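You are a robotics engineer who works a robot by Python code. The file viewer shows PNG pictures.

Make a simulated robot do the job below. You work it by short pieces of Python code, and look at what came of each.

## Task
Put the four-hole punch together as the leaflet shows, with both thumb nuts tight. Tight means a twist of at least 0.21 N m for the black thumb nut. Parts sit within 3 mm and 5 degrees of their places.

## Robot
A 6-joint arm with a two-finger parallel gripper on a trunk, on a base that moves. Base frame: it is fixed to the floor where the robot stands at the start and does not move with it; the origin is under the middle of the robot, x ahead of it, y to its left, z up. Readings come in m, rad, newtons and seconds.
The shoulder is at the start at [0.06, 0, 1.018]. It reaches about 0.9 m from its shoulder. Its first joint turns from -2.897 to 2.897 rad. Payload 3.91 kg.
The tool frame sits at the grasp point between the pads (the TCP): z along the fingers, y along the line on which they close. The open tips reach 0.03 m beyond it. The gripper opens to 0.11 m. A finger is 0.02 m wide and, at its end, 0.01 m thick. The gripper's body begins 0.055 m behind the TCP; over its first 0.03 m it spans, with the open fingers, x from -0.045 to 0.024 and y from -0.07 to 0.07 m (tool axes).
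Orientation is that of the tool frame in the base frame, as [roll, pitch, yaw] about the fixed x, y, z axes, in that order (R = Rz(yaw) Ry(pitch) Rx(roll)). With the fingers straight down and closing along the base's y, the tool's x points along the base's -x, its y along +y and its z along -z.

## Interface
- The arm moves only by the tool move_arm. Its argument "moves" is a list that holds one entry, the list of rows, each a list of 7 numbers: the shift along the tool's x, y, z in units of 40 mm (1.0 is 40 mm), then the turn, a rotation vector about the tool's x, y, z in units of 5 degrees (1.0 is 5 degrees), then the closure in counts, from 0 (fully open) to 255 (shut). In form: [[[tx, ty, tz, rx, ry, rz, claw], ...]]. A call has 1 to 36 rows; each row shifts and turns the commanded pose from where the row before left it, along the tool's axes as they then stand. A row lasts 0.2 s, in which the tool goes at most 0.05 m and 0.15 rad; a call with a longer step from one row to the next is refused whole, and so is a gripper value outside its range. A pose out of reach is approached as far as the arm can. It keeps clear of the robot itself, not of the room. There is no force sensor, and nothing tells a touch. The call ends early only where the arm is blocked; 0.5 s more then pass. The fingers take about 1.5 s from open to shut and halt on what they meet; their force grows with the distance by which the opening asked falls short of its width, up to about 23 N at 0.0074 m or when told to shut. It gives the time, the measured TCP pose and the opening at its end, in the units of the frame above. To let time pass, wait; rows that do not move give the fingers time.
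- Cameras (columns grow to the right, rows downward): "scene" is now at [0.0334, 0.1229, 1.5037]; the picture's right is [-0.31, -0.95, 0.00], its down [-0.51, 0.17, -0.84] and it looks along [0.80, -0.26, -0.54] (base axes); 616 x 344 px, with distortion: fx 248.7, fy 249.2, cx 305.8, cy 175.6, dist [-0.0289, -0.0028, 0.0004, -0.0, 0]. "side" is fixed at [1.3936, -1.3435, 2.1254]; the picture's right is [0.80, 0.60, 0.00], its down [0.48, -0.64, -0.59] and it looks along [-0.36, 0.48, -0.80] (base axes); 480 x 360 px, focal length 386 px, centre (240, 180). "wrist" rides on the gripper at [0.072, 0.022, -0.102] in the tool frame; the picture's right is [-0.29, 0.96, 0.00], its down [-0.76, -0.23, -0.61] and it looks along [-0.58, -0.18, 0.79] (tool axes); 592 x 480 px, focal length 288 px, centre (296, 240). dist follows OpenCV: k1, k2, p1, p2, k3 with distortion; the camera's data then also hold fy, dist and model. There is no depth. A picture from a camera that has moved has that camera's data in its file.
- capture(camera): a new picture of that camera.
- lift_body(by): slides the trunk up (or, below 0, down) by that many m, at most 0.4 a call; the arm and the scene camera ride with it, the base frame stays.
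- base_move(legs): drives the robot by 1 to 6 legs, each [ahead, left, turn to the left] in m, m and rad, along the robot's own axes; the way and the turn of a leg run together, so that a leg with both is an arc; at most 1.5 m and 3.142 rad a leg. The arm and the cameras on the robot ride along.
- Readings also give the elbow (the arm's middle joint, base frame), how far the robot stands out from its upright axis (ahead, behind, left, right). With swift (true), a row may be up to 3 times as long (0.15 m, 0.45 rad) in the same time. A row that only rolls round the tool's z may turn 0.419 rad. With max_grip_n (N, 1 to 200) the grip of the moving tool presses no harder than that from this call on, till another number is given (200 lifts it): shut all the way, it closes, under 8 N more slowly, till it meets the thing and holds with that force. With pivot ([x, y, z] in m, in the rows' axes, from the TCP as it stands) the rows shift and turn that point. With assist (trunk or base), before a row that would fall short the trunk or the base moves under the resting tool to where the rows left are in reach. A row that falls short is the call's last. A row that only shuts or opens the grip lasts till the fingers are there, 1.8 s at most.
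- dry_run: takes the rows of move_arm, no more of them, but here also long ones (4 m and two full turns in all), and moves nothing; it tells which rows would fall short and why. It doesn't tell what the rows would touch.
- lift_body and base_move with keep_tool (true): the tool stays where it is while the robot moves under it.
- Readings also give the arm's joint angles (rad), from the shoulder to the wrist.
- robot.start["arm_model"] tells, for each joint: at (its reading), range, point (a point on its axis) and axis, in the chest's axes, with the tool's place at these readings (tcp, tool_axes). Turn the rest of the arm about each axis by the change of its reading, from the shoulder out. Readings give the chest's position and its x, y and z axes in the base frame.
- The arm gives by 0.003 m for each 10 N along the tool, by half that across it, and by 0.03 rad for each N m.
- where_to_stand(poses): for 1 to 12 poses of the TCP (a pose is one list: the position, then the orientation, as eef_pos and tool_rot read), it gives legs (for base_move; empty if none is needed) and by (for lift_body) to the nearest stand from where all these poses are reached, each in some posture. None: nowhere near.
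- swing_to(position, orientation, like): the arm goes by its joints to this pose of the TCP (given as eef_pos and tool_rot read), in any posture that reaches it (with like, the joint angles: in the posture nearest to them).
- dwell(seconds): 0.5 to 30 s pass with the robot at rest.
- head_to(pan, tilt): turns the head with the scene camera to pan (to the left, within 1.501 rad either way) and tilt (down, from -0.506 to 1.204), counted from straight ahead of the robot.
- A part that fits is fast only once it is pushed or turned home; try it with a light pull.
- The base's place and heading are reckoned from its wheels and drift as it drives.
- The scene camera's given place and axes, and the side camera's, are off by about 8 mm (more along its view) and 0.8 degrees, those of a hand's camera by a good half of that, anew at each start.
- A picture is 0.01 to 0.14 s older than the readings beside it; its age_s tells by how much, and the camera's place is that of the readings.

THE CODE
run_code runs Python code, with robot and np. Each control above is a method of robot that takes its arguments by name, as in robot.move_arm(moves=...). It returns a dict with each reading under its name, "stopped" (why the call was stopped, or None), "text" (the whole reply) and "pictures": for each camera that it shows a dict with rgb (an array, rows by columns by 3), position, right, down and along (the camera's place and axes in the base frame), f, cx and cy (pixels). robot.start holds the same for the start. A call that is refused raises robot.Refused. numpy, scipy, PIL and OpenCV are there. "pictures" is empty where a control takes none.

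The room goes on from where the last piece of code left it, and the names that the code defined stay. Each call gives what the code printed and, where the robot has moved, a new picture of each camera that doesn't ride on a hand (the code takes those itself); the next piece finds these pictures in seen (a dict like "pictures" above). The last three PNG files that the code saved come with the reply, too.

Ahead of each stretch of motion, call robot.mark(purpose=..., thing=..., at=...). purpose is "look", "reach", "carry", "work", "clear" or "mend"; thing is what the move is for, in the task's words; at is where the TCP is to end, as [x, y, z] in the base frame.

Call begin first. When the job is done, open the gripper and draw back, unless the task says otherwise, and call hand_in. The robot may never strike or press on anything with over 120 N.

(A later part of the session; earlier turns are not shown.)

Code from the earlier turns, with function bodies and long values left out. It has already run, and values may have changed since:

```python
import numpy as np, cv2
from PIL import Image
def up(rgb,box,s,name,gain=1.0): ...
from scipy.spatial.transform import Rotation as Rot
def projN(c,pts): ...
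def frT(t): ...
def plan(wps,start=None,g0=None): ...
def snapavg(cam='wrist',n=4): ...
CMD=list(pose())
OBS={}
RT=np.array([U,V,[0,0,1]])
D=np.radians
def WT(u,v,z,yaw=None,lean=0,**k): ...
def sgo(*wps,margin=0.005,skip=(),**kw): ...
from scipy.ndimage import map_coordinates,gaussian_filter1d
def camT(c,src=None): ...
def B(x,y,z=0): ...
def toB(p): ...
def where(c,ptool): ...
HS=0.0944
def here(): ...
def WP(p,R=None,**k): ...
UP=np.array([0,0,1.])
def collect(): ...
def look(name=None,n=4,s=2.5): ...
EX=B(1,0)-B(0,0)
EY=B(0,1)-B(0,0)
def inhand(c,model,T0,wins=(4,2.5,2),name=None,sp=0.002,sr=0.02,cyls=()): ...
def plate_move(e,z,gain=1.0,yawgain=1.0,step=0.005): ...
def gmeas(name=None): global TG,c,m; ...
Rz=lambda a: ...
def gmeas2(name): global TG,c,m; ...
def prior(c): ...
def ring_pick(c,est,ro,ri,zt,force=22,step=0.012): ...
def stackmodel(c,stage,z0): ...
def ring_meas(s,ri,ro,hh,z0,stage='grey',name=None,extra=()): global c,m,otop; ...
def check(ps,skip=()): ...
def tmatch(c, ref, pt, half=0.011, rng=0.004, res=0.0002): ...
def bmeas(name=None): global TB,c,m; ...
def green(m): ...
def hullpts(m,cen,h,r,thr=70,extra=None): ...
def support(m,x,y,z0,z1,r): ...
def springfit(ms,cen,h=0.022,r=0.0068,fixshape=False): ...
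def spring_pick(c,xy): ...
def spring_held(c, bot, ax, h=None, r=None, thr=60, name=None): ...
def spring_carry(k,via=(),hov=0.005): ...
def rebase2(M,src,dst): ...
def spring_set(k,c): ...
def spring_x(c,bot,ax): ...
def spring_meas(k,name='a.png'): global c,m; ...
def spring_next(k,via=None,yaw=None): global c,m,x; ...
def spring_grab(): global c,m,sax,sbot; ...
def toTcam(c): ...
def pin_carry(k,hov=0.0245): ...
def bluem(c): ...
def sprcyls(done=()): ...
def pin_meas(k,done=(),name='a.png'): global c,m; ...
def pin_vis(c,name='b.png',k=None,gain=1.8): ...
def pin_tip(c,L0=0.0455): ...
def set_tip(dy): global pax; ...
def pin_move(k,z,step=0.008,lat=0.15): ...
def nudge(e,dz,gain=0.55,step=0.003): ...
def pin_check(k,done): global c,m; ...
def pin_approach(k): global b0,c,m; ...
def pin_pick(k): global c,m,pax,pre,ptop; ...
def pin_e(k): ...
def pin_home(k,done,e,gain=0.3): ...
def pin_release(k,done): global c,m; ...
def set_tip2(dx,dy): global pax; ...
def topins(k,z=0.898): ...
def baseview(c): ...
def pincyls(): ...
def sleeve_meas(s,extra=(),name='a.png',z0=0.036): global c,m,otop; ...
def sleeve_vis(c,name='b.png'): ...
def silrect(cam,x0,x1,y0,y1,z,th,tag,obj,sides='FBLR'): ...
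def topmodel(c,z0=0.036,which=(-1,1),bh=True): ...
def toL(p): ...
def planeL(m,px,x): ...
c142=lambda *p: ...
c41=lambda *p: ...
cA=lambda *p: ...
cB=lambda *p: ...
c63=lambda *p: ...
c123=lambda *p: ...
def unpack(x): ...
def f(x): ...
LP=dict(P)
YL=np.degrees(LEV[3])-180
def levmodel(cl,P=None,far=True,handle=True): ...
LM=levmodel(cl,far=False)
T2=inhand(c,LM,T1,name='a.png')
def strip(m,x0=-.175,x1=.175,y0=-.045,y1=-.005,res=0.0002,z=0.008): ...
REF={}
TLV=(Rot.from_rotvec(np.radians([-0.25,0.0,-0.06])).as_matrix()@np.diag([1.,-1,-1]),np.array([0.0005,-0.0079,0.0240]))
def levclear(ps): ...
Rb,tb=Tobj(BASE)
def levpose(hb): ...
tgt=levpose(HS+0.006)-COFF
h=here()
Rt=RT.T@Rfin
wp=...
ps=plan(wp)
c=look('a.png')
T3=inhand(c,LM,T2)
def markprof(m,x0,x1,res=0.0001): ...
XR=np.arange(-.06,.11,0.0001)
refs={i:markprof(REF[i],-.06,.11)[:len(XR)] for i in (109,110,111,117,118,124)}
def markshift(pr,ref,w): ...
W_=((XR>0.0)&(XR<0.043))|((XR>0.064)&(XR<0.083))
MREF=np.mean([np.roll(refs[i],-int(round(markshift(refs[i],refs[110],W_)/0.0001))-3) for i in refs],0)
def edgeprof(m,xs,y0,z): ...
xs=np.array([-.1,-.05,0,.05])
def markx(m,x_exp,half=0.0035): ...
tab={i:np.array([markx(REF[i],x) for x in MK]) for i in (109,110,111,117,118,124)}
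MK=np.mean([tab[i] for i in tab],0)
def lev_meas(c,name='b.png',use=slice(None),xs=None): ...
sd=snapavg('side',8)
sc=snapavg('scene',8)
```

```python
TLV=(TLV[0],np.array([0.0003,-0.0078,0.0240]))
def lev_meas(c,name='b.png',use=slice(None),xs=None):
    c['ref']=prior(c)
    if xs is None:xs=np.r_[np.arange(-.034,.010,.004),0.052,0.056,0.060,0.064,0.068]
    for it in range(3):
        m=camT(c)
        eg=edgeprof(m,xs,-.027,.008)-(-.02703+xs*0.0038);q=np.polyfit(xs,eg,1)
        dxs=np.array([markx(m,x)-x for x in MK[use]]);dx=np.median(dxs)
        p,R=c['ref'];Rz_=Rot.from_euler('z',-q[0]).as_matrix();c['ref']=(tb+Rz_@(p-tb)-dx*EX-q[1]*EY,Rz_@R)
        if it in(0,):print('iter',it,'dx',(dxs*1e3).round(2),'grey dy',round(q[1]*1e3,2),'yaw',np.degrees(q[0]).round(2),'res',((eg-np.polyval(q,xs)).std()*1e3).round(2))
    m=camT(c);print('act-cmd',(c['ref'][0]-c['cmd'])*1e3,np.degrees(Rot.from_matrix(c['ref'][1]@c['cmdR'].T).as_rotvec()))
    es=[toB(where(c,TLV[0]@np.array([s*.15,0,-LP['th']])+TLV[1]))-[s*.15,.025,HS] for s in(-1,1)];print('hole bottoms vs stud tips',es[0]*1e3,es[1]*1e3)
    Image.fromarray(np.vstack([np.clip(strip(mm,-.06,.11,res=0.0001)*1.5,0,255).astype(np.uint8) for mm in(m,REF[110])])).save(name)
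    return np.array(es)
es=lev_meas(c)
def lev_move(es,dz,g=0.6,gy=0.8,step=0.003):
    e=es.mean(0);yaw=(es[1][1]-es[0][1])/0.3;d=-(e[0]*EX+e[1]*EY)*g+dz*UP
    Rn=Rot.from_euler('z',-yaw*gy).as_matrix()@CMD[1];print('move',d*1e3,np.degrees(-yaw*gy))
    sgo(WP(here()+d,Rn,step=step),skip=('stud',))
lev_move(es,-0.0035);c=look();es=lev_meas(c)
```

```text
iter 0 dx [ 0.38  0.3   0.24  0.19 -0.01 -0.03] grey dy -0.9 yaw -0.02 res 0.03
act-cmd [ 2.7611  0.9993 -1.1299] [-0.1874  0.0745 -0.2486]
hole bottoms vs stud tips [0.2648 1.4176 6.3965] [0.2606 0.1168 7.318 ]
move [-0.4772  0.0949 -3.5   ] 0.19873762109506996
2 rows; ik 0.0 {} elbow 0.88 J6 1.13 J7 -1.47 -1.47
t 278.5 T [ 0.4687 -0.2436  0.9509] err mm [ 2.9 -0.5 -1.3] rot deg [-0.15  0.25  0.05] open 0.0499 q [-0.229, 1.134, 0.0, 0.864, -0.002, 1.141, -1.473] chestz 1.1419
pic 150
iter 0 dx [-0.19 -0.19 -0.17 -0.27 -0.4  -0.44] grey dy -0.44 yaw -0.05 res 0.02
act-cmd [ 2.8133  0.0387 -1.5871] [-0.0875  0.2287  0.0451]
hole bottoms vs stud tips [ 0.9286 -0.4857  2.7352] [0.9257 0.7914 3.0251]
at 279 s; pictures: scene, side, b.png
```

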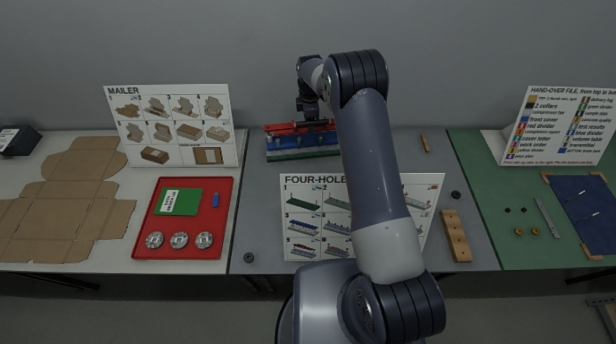

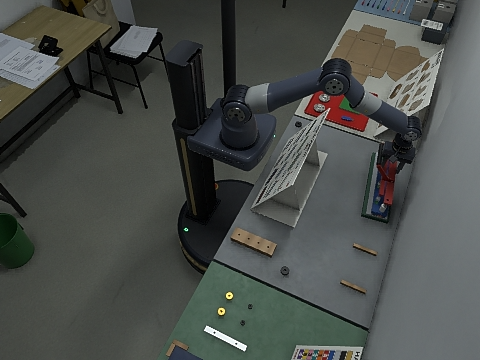

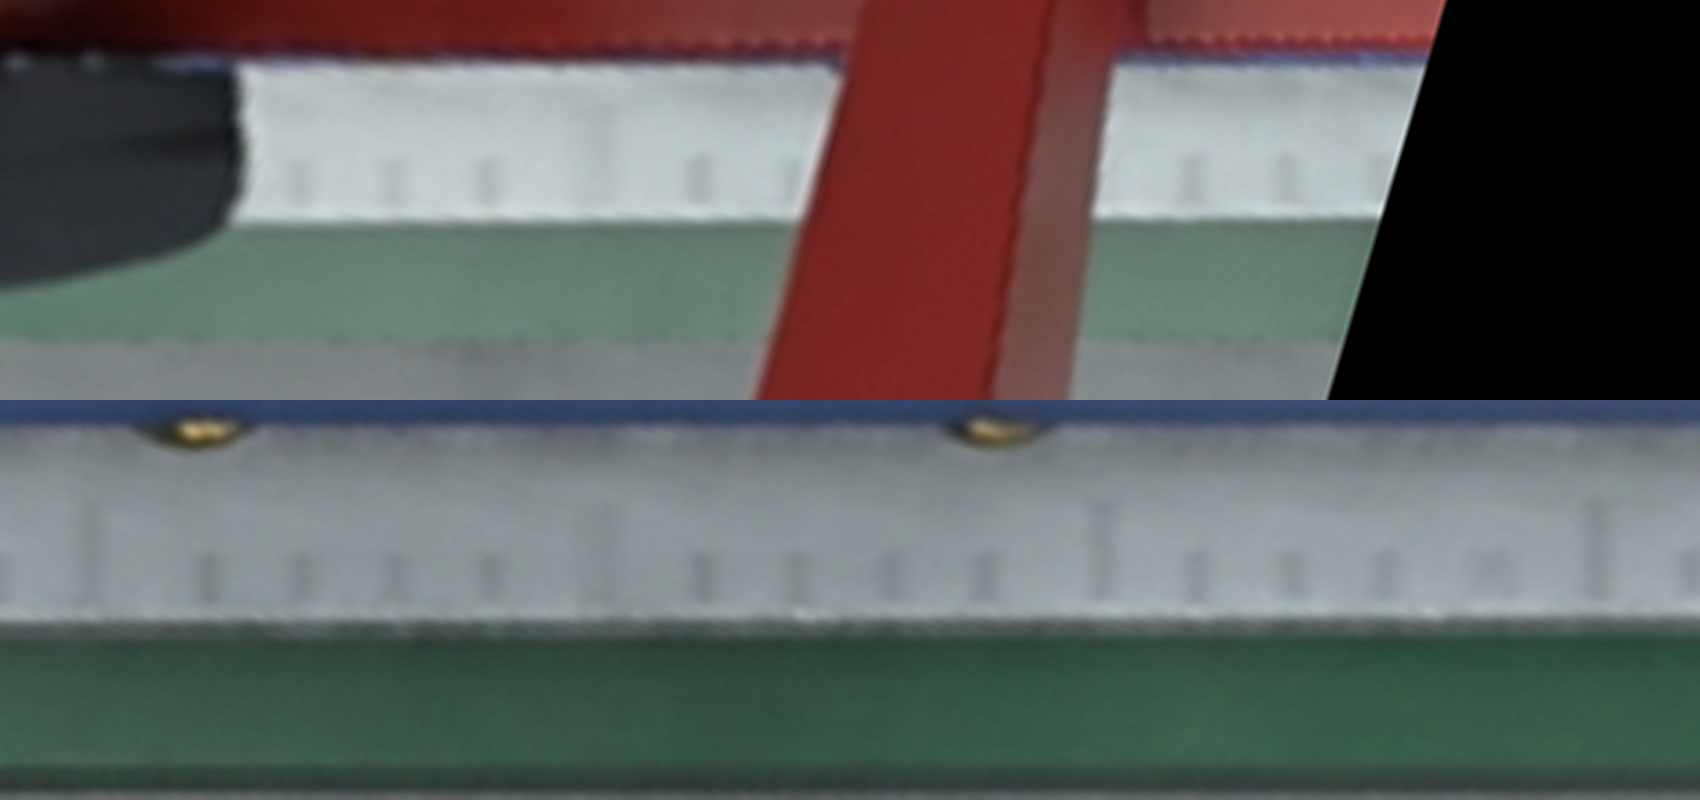

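```python
lev_move(es,-0.0012,g=0.45,gy=0.4);c=look();es=lev_meas(c)
```

```text
move [-0.1237  0.4044 -1.2   ] -0.09756179923277926
1 rows; ik 0.0 {} elbow 0.88 J6 1.13 J7 -1.47 -1.47
t 278.9 T [ 0.4672 -0.2432  0.949 ] err mm [ 1.6 -0.5 -2. ] rot deg [-0.11  0.13  0.14] open 0.0499 q [-0.23, 1.134, 0.0, 0.869, -0.002, 1.136, -1.471] chestz 1.1419
pic 151
iter 0 dx [ 0.27  0.28  0.21  0.06 -0.24 -0.27] grey dy 0.05 yaw -0.03 res 0.03
act-cmd [ 1.8595  0.6525 -1.8508] [-0.1359  0.1825  0.1241]
hole bottoms vs stud tips [-0.19   -1.347   1.1345] [-0.1928 -0.1666  1.7098]
at 279 s; pictures: scene, side, b.png
```

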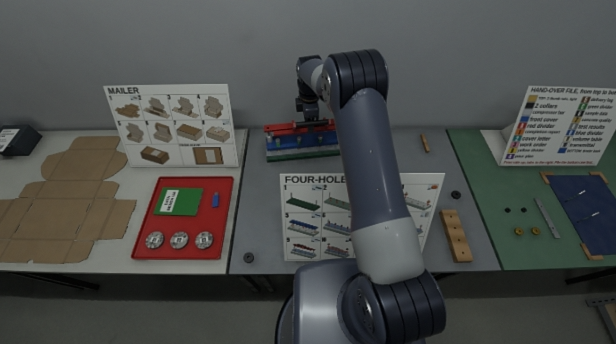

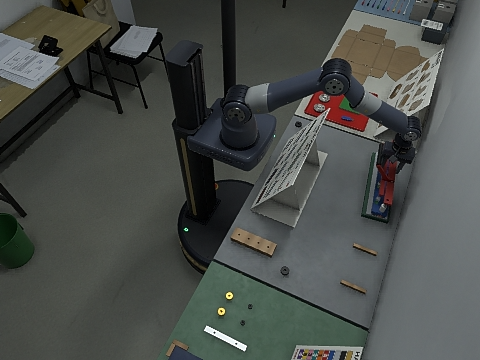

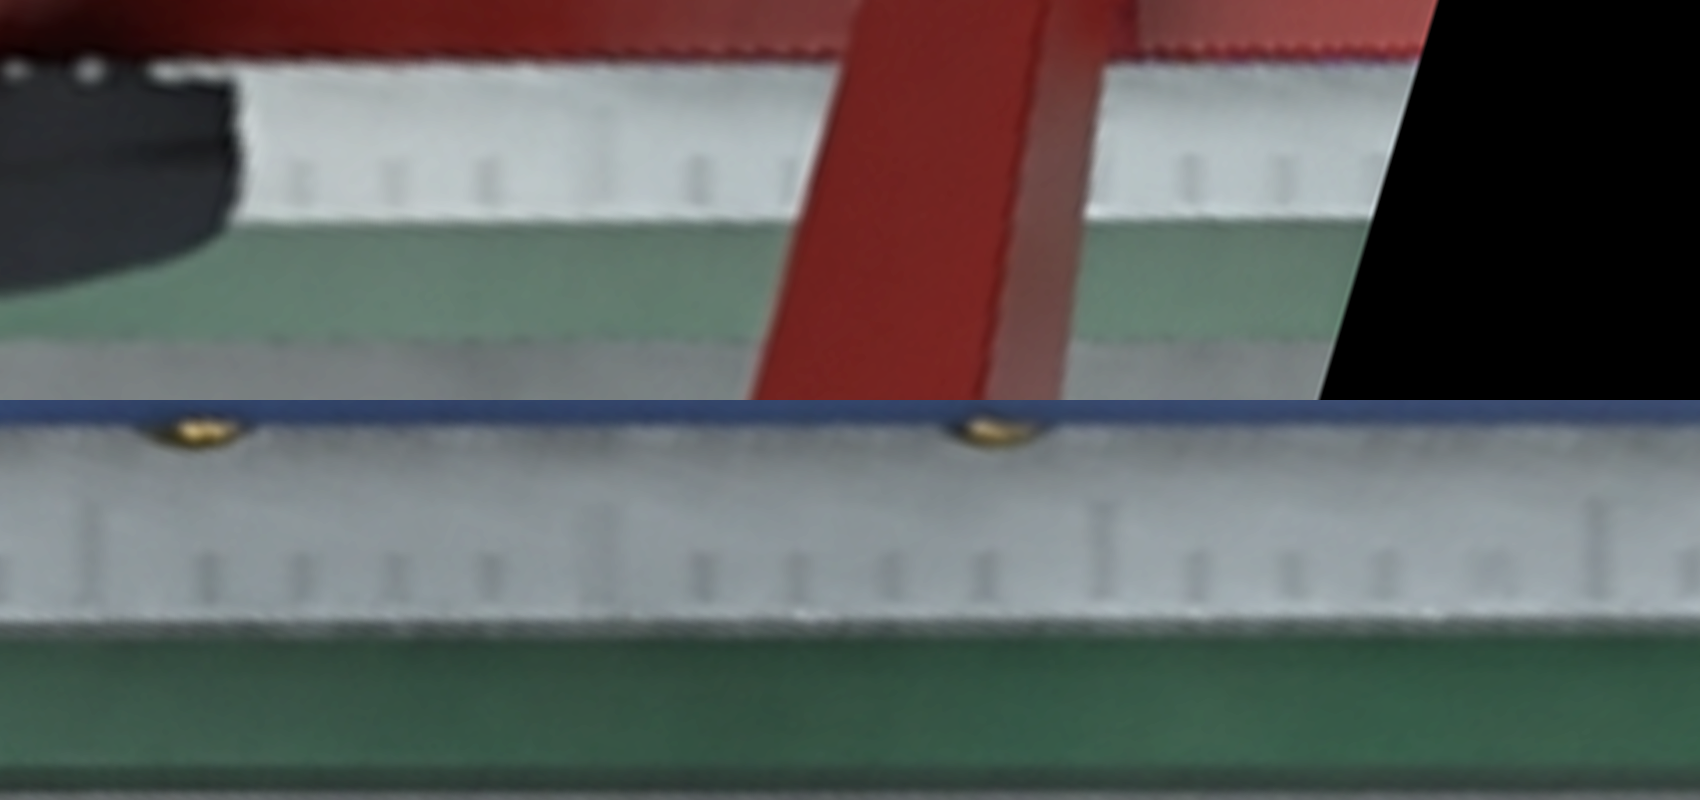

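```python
h=here();Rn=Rot.from_euler('z',-D(0.08)).as_matrix()@CMD[1];d=0.0004*EY
sgo(WP(h+d-0.0005*UP,Rn,step=0.002,r=0.0002),WP(h+d-0.006*UP,step=0.0018),skip=('stud',))
c=look('a.png');es=lev_meas(c);T4=inhand(c,LM,T3)
sc=snapavg('scene',6);up(sc['rgb'],(255,100,365,170),12,'c.png',1.6)
```

```text
5 rows; ik 0.0 {} elbow 0.88 J6 1.12 J7 -1.47 -1.47
t 280.1 T [ 0.4683 -0.2408  0.9424] err mm [ 2.3  1.9 -2.6] rot deg [-0.27  0.08 -0.29] open 0.0499 q [-0.232, 1.145, 0.0, 0.866, -0.003, 1.129, -1.461] chestz 1.1419
pic 152
iter 0 dx [-3.44  0.51  0.46  0.31 -0.09 -0.11] grey dy -0.01 yaw -0.04 res 0.03
act-cmd [ 1.9559  1.2702 -1.7907] [-0.2154  0.1095 -0.2618]
hole bottoms vs stud tips [-0.6735  0.4834 -5.0301] [-0.6779 -0.7755 -3.9873]
inhand n 161 med 0.23 t [ 0.0001 -0.0076  0.024 ] change [0.03 0.01 0.01] [ 0.01 -0.12  0.  ] {'ha': 0.1, 'hb': 0.03, 'ni': -0.43, 'nis': -0.02, 'no': 0.11, 'nos': 1.17, 'pb': 0.69, 'pf': -1.06, 'yb': -0.09, 'yf': -0.07}
pic 153
at 280 s; pictures: scene, side, a.png, b.png, c.png
```

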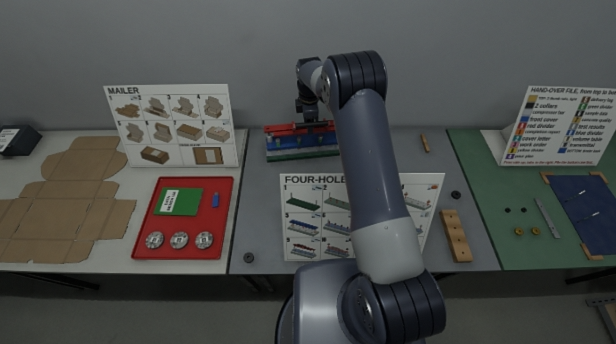

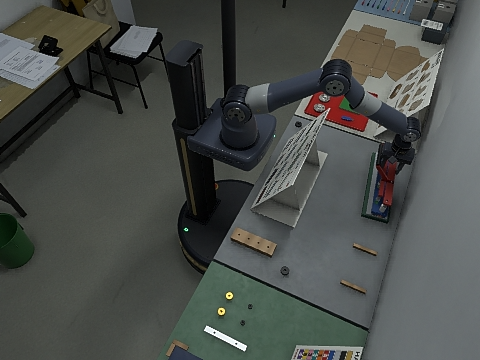

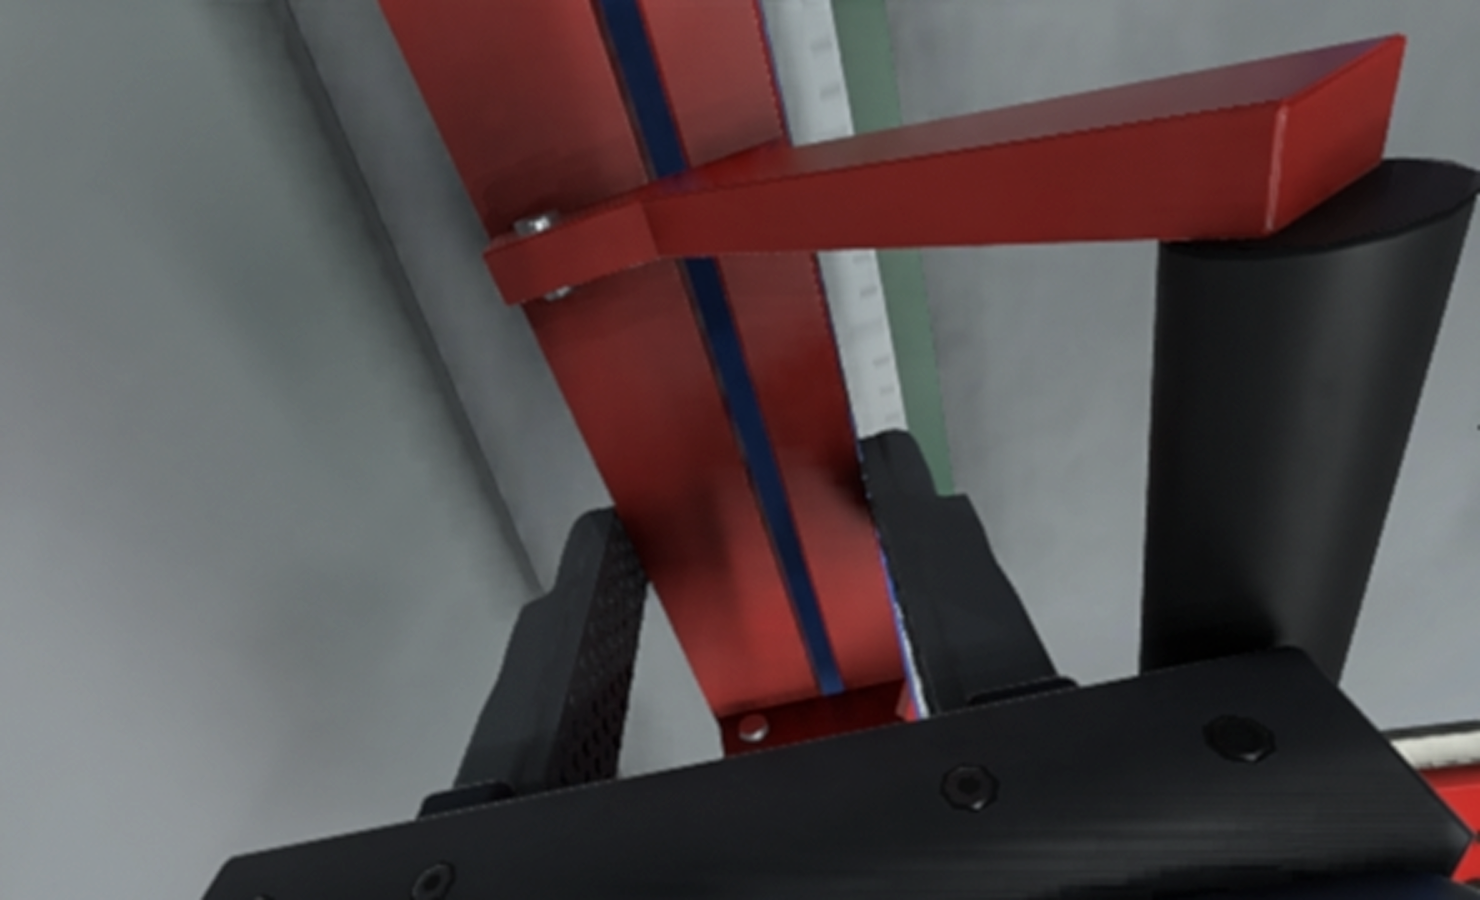

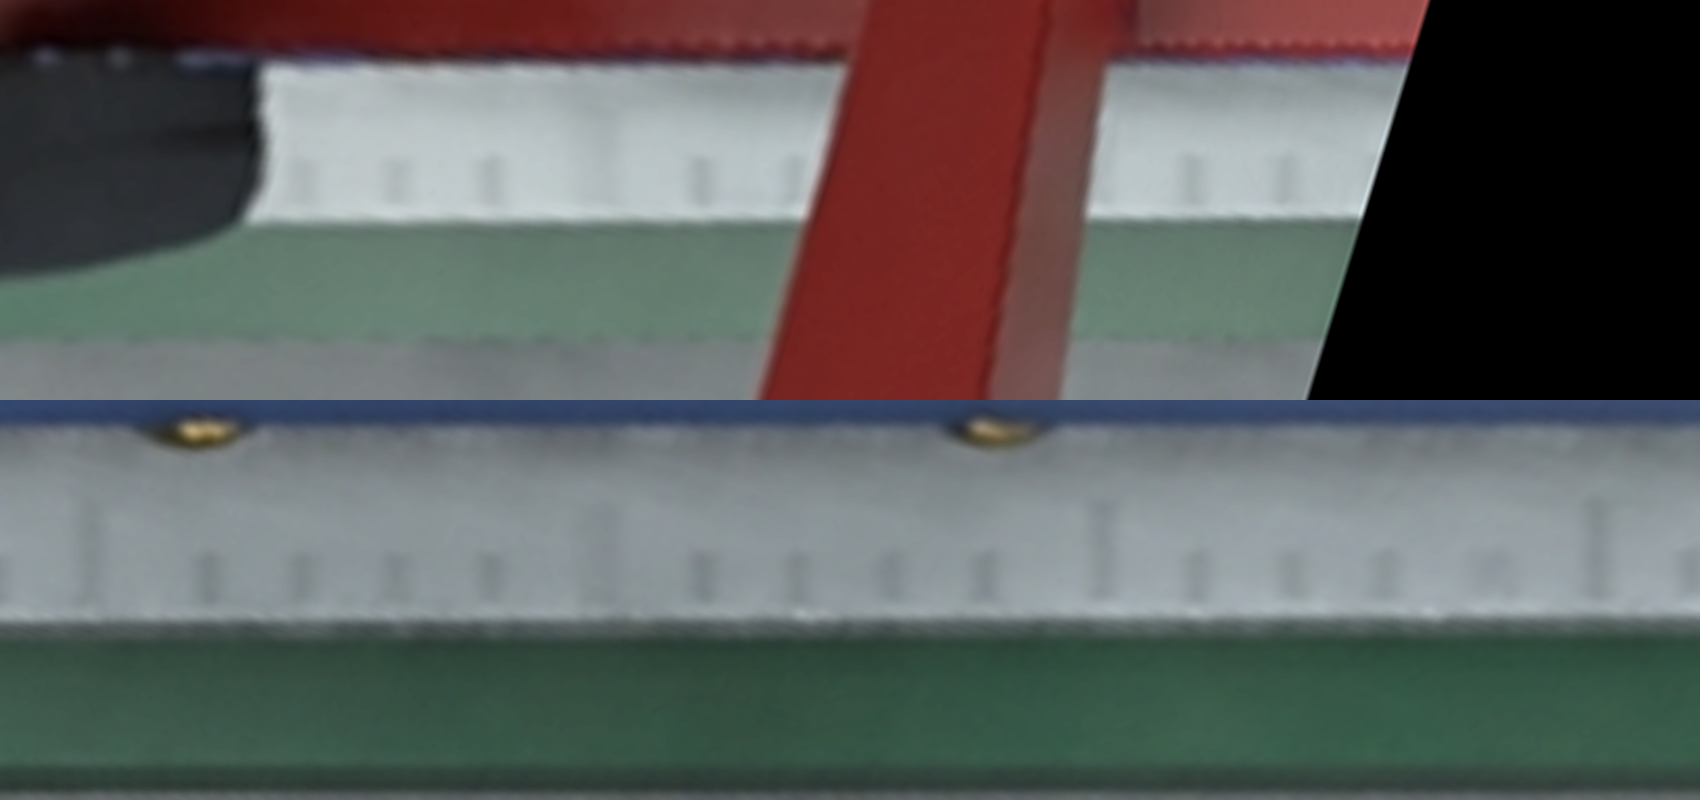

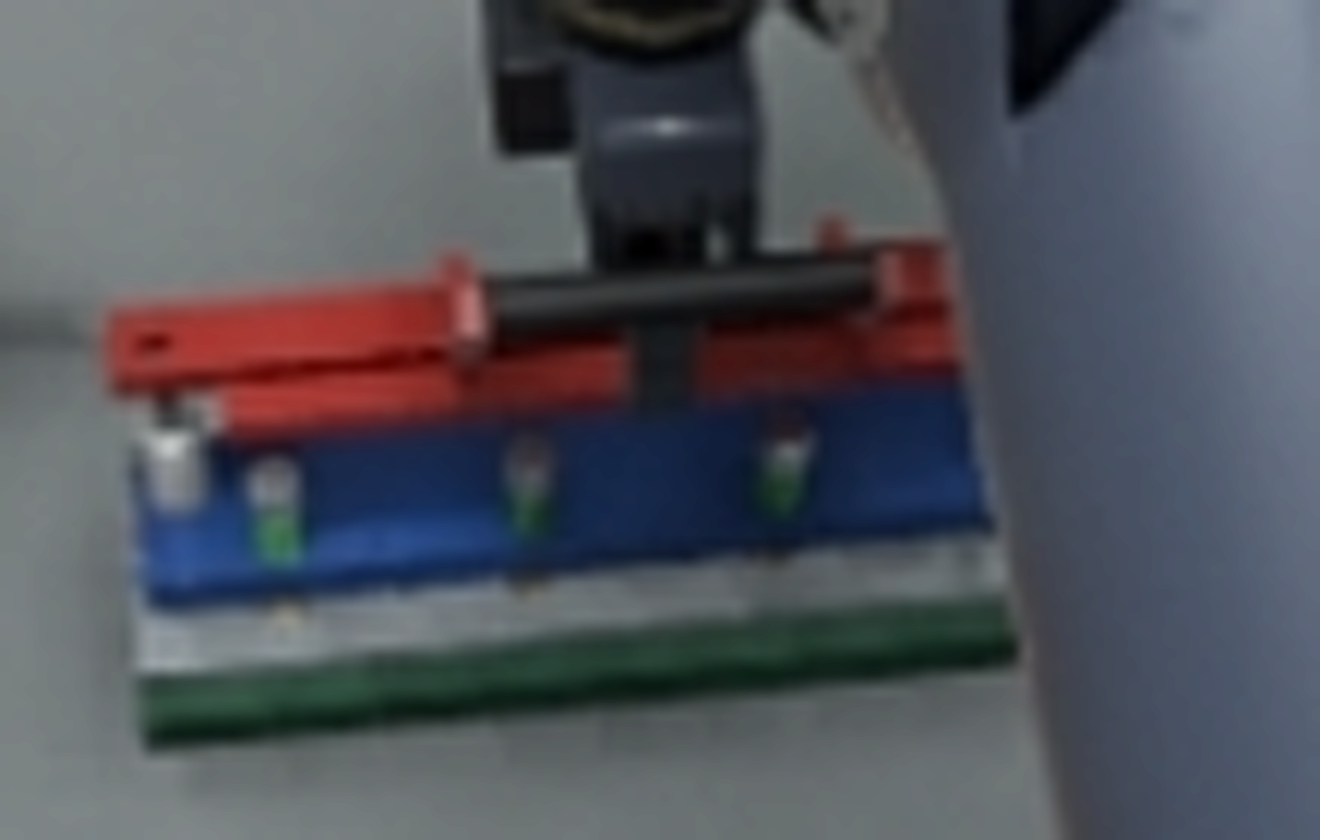

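```python
h=here();d=0.0003*EX
sgo(WP(h+d-0.002*UP,step=0.002,r=0.0005),WP(h+d-0.012*UP,step=0.003),skip=('stud',))
c=look();es=lev_meas(c,use=slice(1,None),xs=np.r_[np.arange(-.024,.012,.004),0.052,0.056,0.060,0.064]);T5=inhand(c,LM,T4)
ang=np.degrees(Rot.from_matrix(T5[0]@T3[0].T).magnitude());sl=np.linalg.norm(T5[1]-T3[1]);print(ang,sl)
if ang<0.5 and sl<0.0007 and es[:,2].max()<-0.014:
    sgo(WP(here()-(es[:,2].mean()+HS-0.0640)*UP,step=0.003),skip=('stud',))
    c=look('a.png');es=lev_meas(c,use=slice(2,None),xs=np.r_[np.arange(-.016,.014,.004),0.054,0.058,0.062]);T6=inhand(c,LM,T5)
sc=snapavg('scene',6);up(sc['rgb'],(255,100,365,170),12,'c.png',1.6)
```

```text
6 rows; ik 0.0 {} elbow 0.88 J6 1.1 J7 -1.47 -1.47
t 281.8 T [ 0.4692 -0.2415  0.9318] err mm [ 3.1  1.5 -1.2] rot deg [-0.27  0.08 -0.29] open 0.0499 q [-0.232, 1.164, 0.0, 0.866, -0.003, 1.108, -1.463] chestz 1.142
pic 154
iter 0 dx [0.78 0.71 0.56 0.29 0.29] grey dy 0.07 yaw -0.05 res 0.03
act-cmd [ 1.9668  1.5295 -1.703 ] [-0.2652  0.1563 -0.2525]
hole bottoms vs stud tips [ -0.605    0.4731 -17.0625] [ -0.6101  -0.7359 -15.7933]
inhand n 162 med 0.25 t [ 0.0001 -0.0076  0.024 ] change [-0.03 -0.    0.  ] [ 0.03  0.   -0.04] {'ha': 0.07, 'hb': 0.02, 'ni': -0.45, 'nis': -0.03, 'no': 0.09, 'nos': 1.19, 'pb': 0.79, 'pf': -1.46, 'yb': -0.06, 'yf': -0.09}
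0.1301825912593487 1.3558324800414643e-05
6 rows; ik 0.0 {} elbow 0.88 J6 1.08 J7 -1.47 -1.47
t 283.2 T [ 0.4682 -0.2423  0.924 ] err mm [2.2 0.7 5. ] rot deg [ 0.17  0.04 -0.12] open 0.0499 q [-0.23, 1.18, 0.0, 0.862, 0.002, 1.093, -1.466] chestz 1.1426
pic 155
iter 0 dx [0.63 0.57 0.38 0.31] grey dy -0.35 yaw 0.02 res 0.03
act-cmd [2.296  1.4504 5.1333] [ 0.0841 -0.0681 -0.2245]
hole bottoms vs stud tips [ -0.6709   0.8727 -23.3339] [ -0.673   -0.1917 -23.7237]
inhand n 159 med 0.24 t [ 0.0003 -0.0076  0.0241] change [ 0.17 -0.    0.15] [ 0.38 -1.53 -0.03] {'ha': -0.05, 'hb': 0.13, 'ni': -0.35, 'nis': 0.16, 'no': 0.11, 'nos': -0.44, 'pb': 0.73, 'pf': -0.28, 'yb': -0.01, 'yf': -0.17}
pic 156
at 283 s; pictures: scene, side, a.png, b.png, c.png
```

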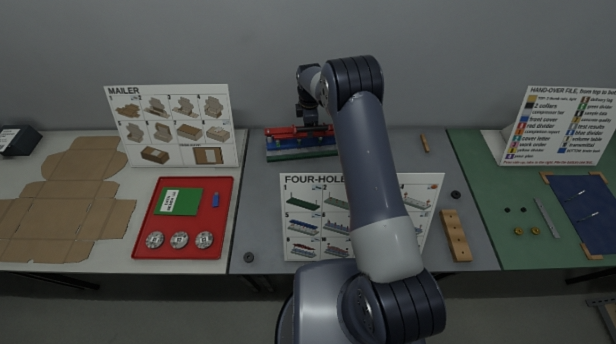

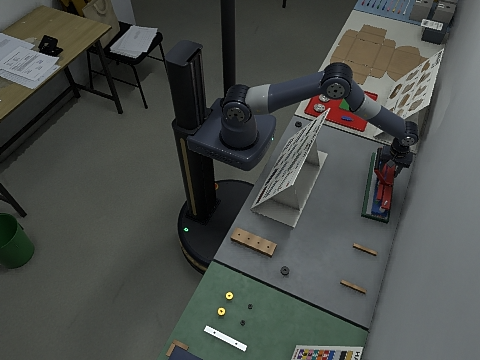

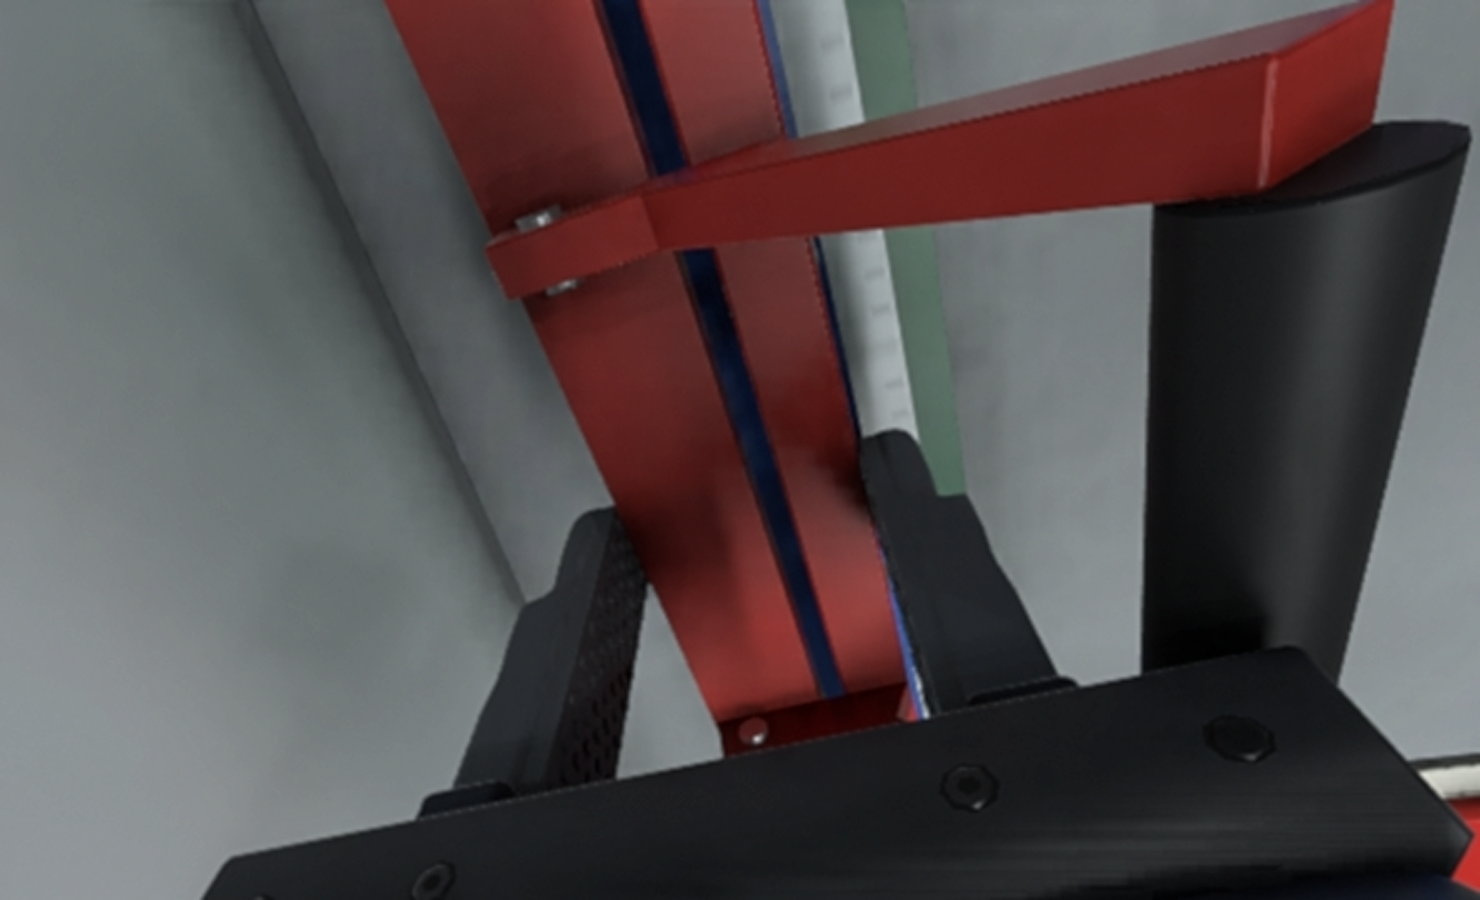

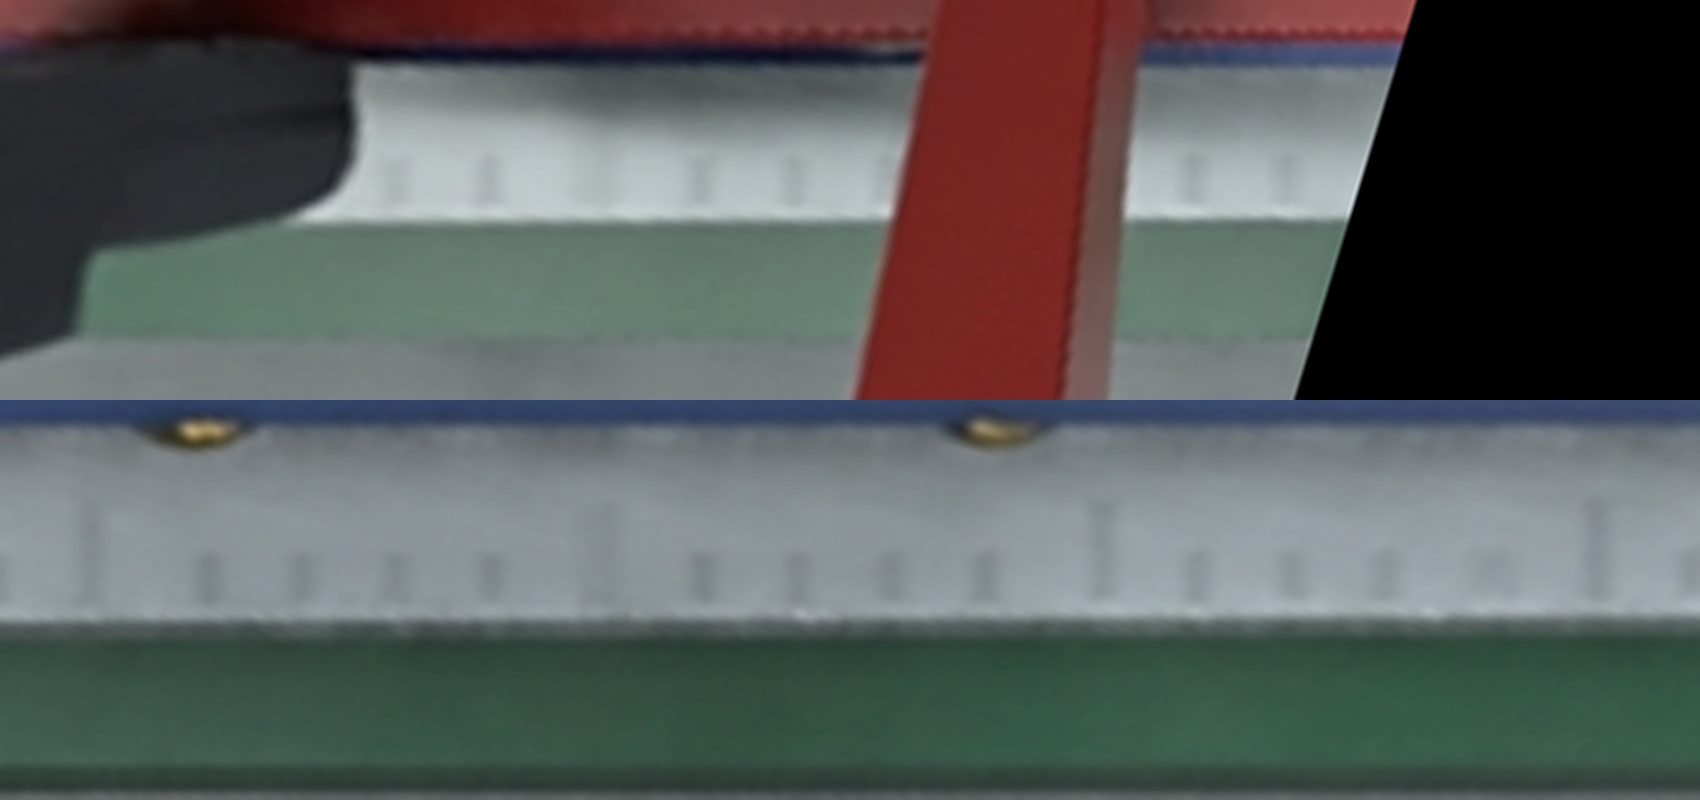

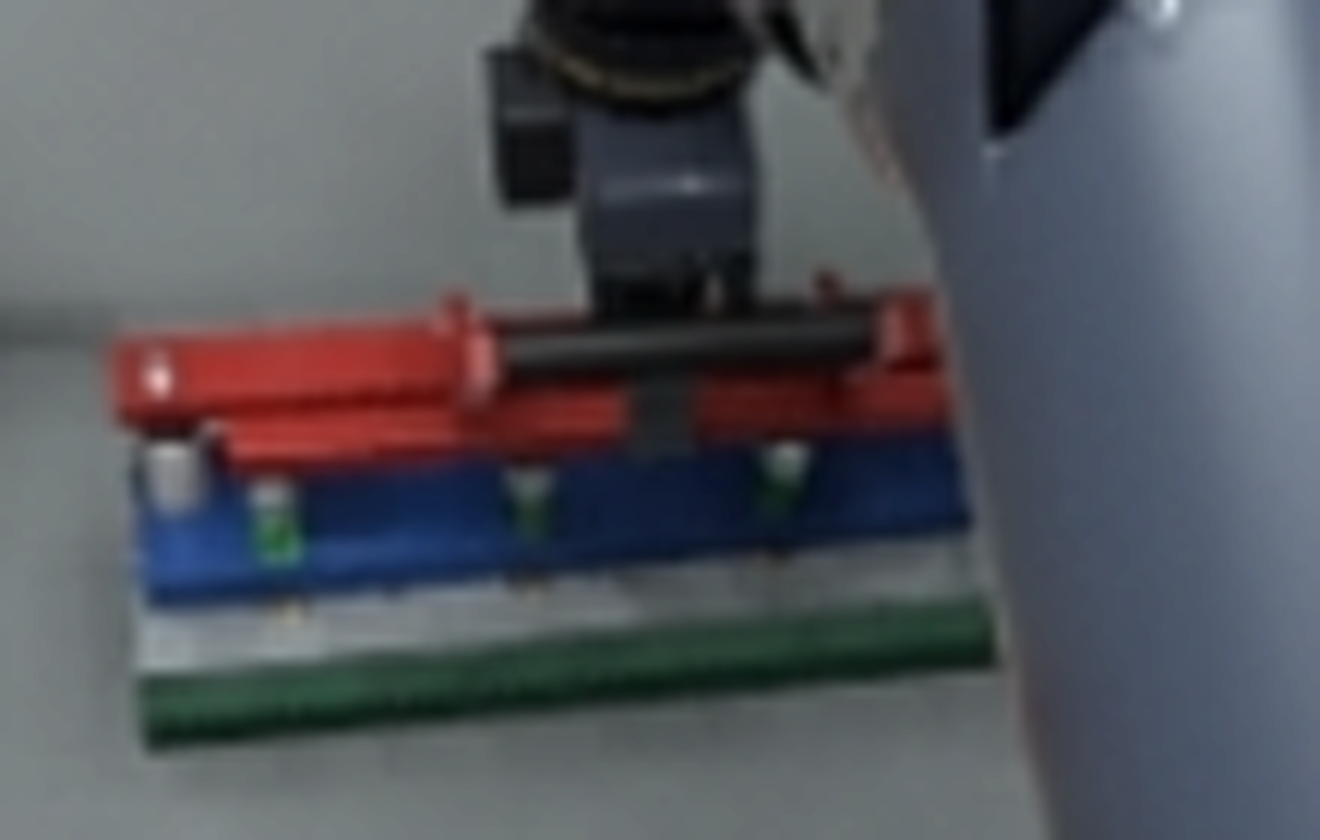

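```python
TLV0=TLV
def updT(T):
    dR=T[0]@T3[0].T;return (dR@TLV0[0],TLV0[1]+T[1]-T3[1])
TLV=updT(T6)
def lev_err(c):
    es=np.array([toB(where(c,TLV[0]@np.array([s*.15,0,-LP['th']])+TLV[1]))-[s*.15,.025,HS] for s in(-1,1)]);print('hole bottoms vs stud tips',es[0]*1e3,es[1]*1e3);return es
lev_err(c)
robot.mark(purpose='mend',thing='red lever unit',at=list(frT(B(0,0.017,0.0735+0.024))))
h=here();Rn=Rot.from_euler('z',D(0.12)).as_matrix()@CMD[1]
sgo(WP(h+0.0058*UP,step=0.003,r=0.0005),WP(h+0.0062*UP+0.0005*EX-0.0002*EY,Rn,step=0.002),skip=('stud',))
c=look('a.png');T7=inhand(c,LM,T6);TLV=updT(T7);es=lev_meas(c,use=slice(2,None),xs=np.r_[np.arange(-.016,.014,.004),0.054,0.058,0.062])
```

```text
hole bottoms vs stud tips [ -0.7017   0.7278 -19.1843] [ -0.8375   0.0789 -28.1859]
3 rows; ik 0.0 {} elbow 0.87 J6 1.08 J7 -1.47 -1.47
t 284.2 T [ 0.4673 -0.2419  0.9237] err mm [ 1.3  1.6 -1.5] rot deg [-0.47  0.13 -0.3 ] open 0.0499 q [-0.234, 1.176, 0.0, 0.867, -0.007, 1.096, -1.459] chestz 1.1425
pic 157
inhand n 163 med 0.28 t [ 0.0003 -0.0076  0.0241] change [ 0.06  0.01 -0.07] [-0.06 -0.09 -0.  ] {'ha': 0.07, 'hb': 0.07, 'ni': -0.29, 'nis': -0.06, 'no': -0.09, 'nos': 1.22, 'pb': 0.81, 'pf': -1.1, 'yb': -0.01, 'yf': -0.17}
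iter 0 dx [0.39 0.3  0.22 0.16] grey dy 0.25 yaw -0.05 res 0.02
act-cmd [ 1.5454  1.7052 -1.5689] [-0.3987  0.2093 -0.2918]
hole bottoms vs stud tips [ -0.2891  -0.5164 -20.578 ] [ -0.375   -0.9257 -27.7435]
at 284 s; pictures: scene, side, a.png, b.png
```

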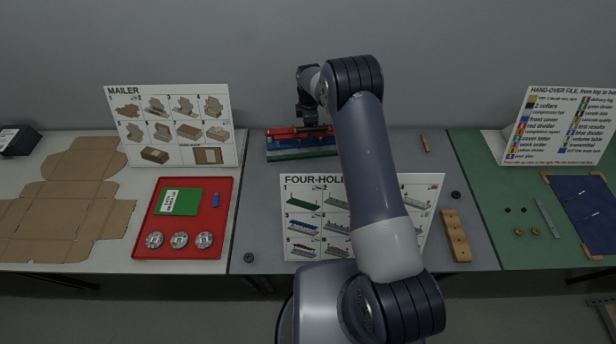

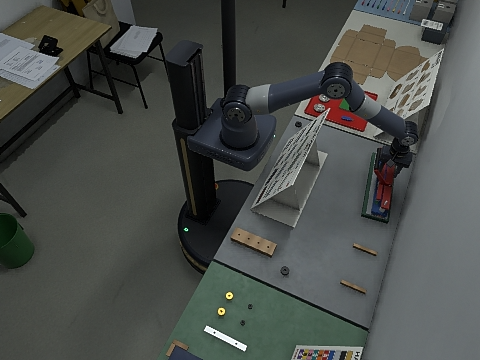

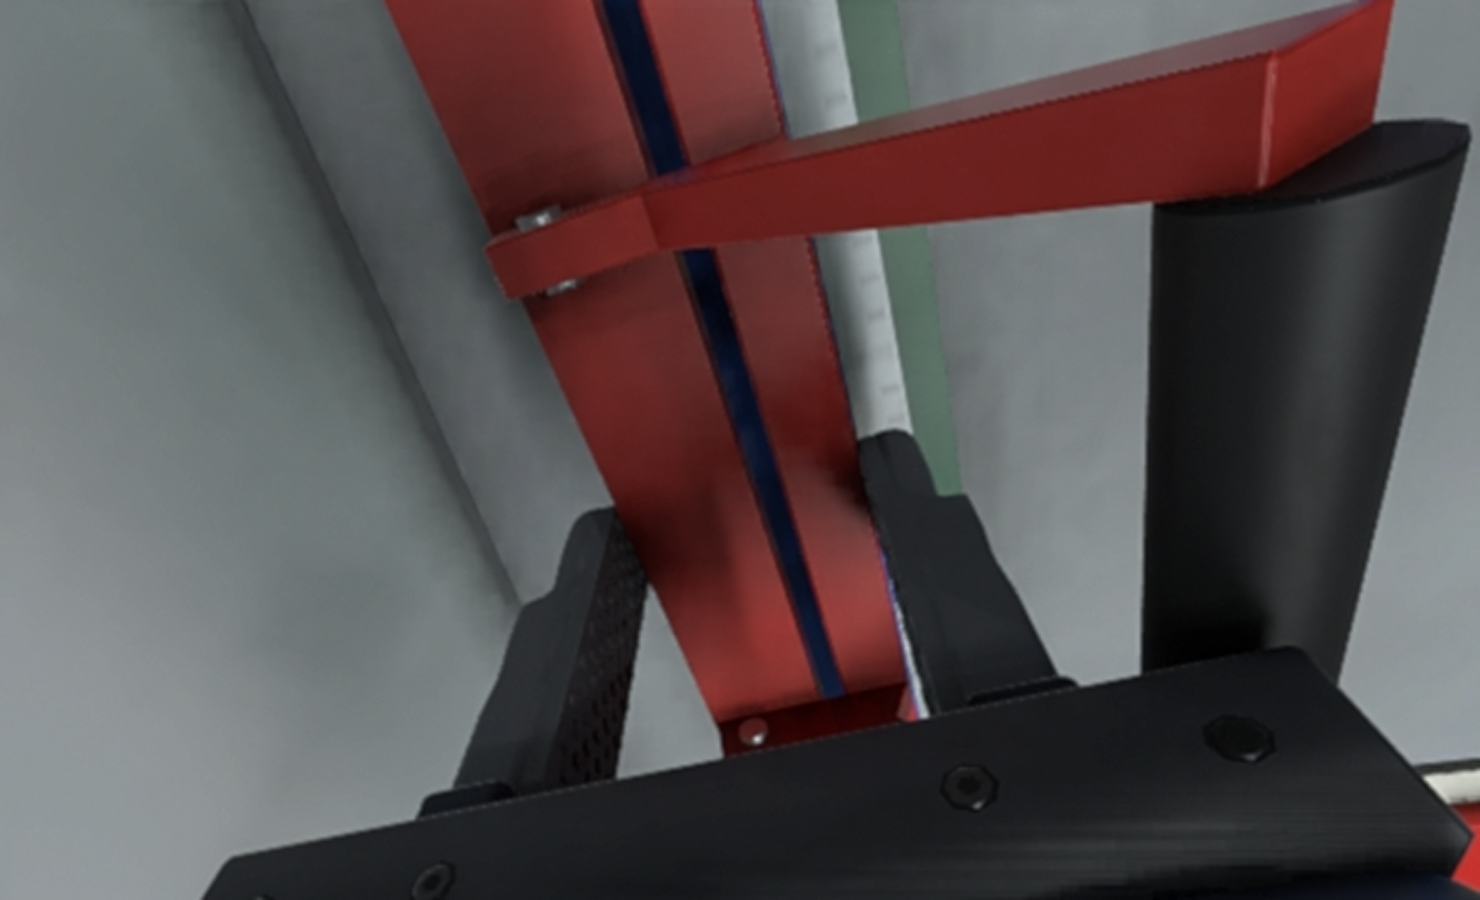

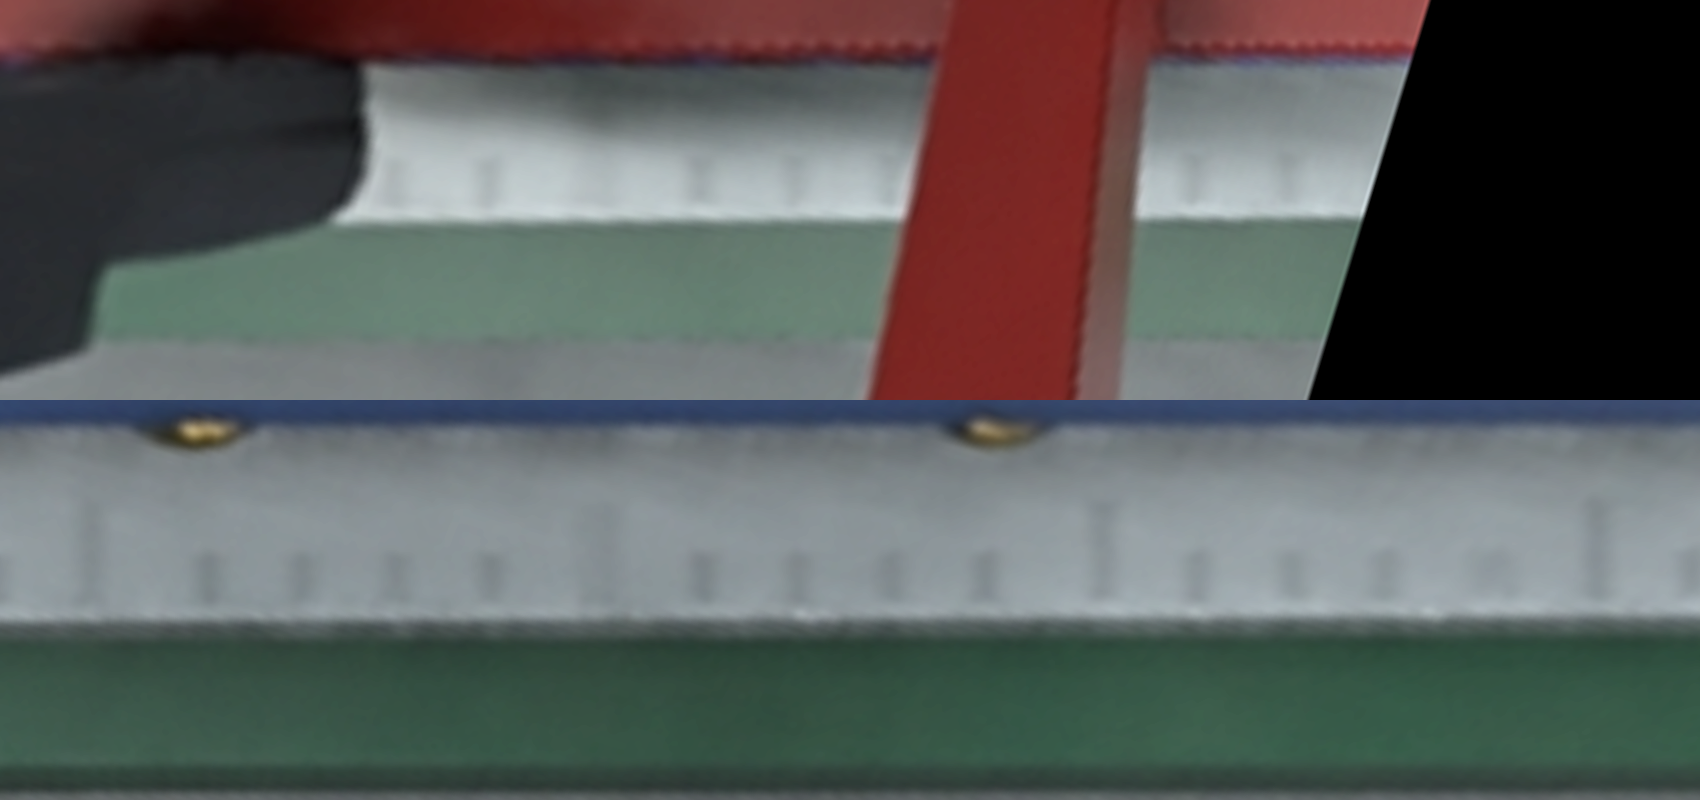

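```python
def lev_level(es,dl,dr,dxy=(0,0),step=0.0015):
    # lower the left end by dl and the right end by dr
    ang=(dl-dr)/0.3;Rr=Rot.from_rotvec(-EY*ang).as_matrix()   # left (-x) goes down
    R0=RT@CMD[1];piv=here()+R0@(TLV[1]+TLV[0]@np.array([0,0,-0.005]))
    assert (Rr@(-EX*0.15))[2]*np.sign(ang+1e-12)<=1e-9
    p=piv+Rr@(here()-piv)-(dl+dr)/2*UP+dxy[0]*EX+dxy[1]*EY
    sgo(WP(p,RT.T@Rr@R0,step=step,rstep=0.006),skip=('stud',))
def lev_chk():
    global c,T7,TLV,es
    c=look('a.png');T7=inhand(c,LM,T7);TLV=updT(T7);es=lev_meas(c,use=slice(2,None),xs=np.r_[np.arange(-.012,.02,.004),0.056,0.059,0.062])
lev_level(es,0.004,0.0,dxy=(0.0001,0.0001));lev_chk()
```

```text
3 rows; ik 0.0 {} elbow 0.88 J6 1.08 J7 -1.47 -1.46
t 285.2 T [ 0.4677 -0.2423  0.9203] err mm [ 1.7  0.9 -2.9] rot deg [-0.29  0.2  -0.24] open 0.0499 q [-0.237, 1.183, 0.0, 0.862, -0.019, 1.096, -1.454] chestz 1.1427
pic 158
inhand n 164 med 0.23 t [ 0.0002 -0.0076  0.0241] change [-0.1   0.   -0.01] [ 0.02  0.09 -0.01] {'ha': 0.04, 'hb': 0.05, 'ni': -0.3, 'nis': -0.01, 'no': 0.11, 'nos': 1.32, 'pb': 0.87, 'pf': -0.09, 'yb': -0.04, 'yf': -0.18}
iter 0 dx [0.64 0.5  0.29 0.31] grey dy -0.21 yaw -0.03 res 0.02
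act-cmd [ 2.1759  1.5617 -2.0995] [-0.2679  0.1971 -0.2143]
hole bottoms vs stud tips [ -0.1089  -0.0309 -24.9963] [ -0.1279   0.0348 -28.3666]
at 285 s; pictures: scene, side, a.png, b.png
```

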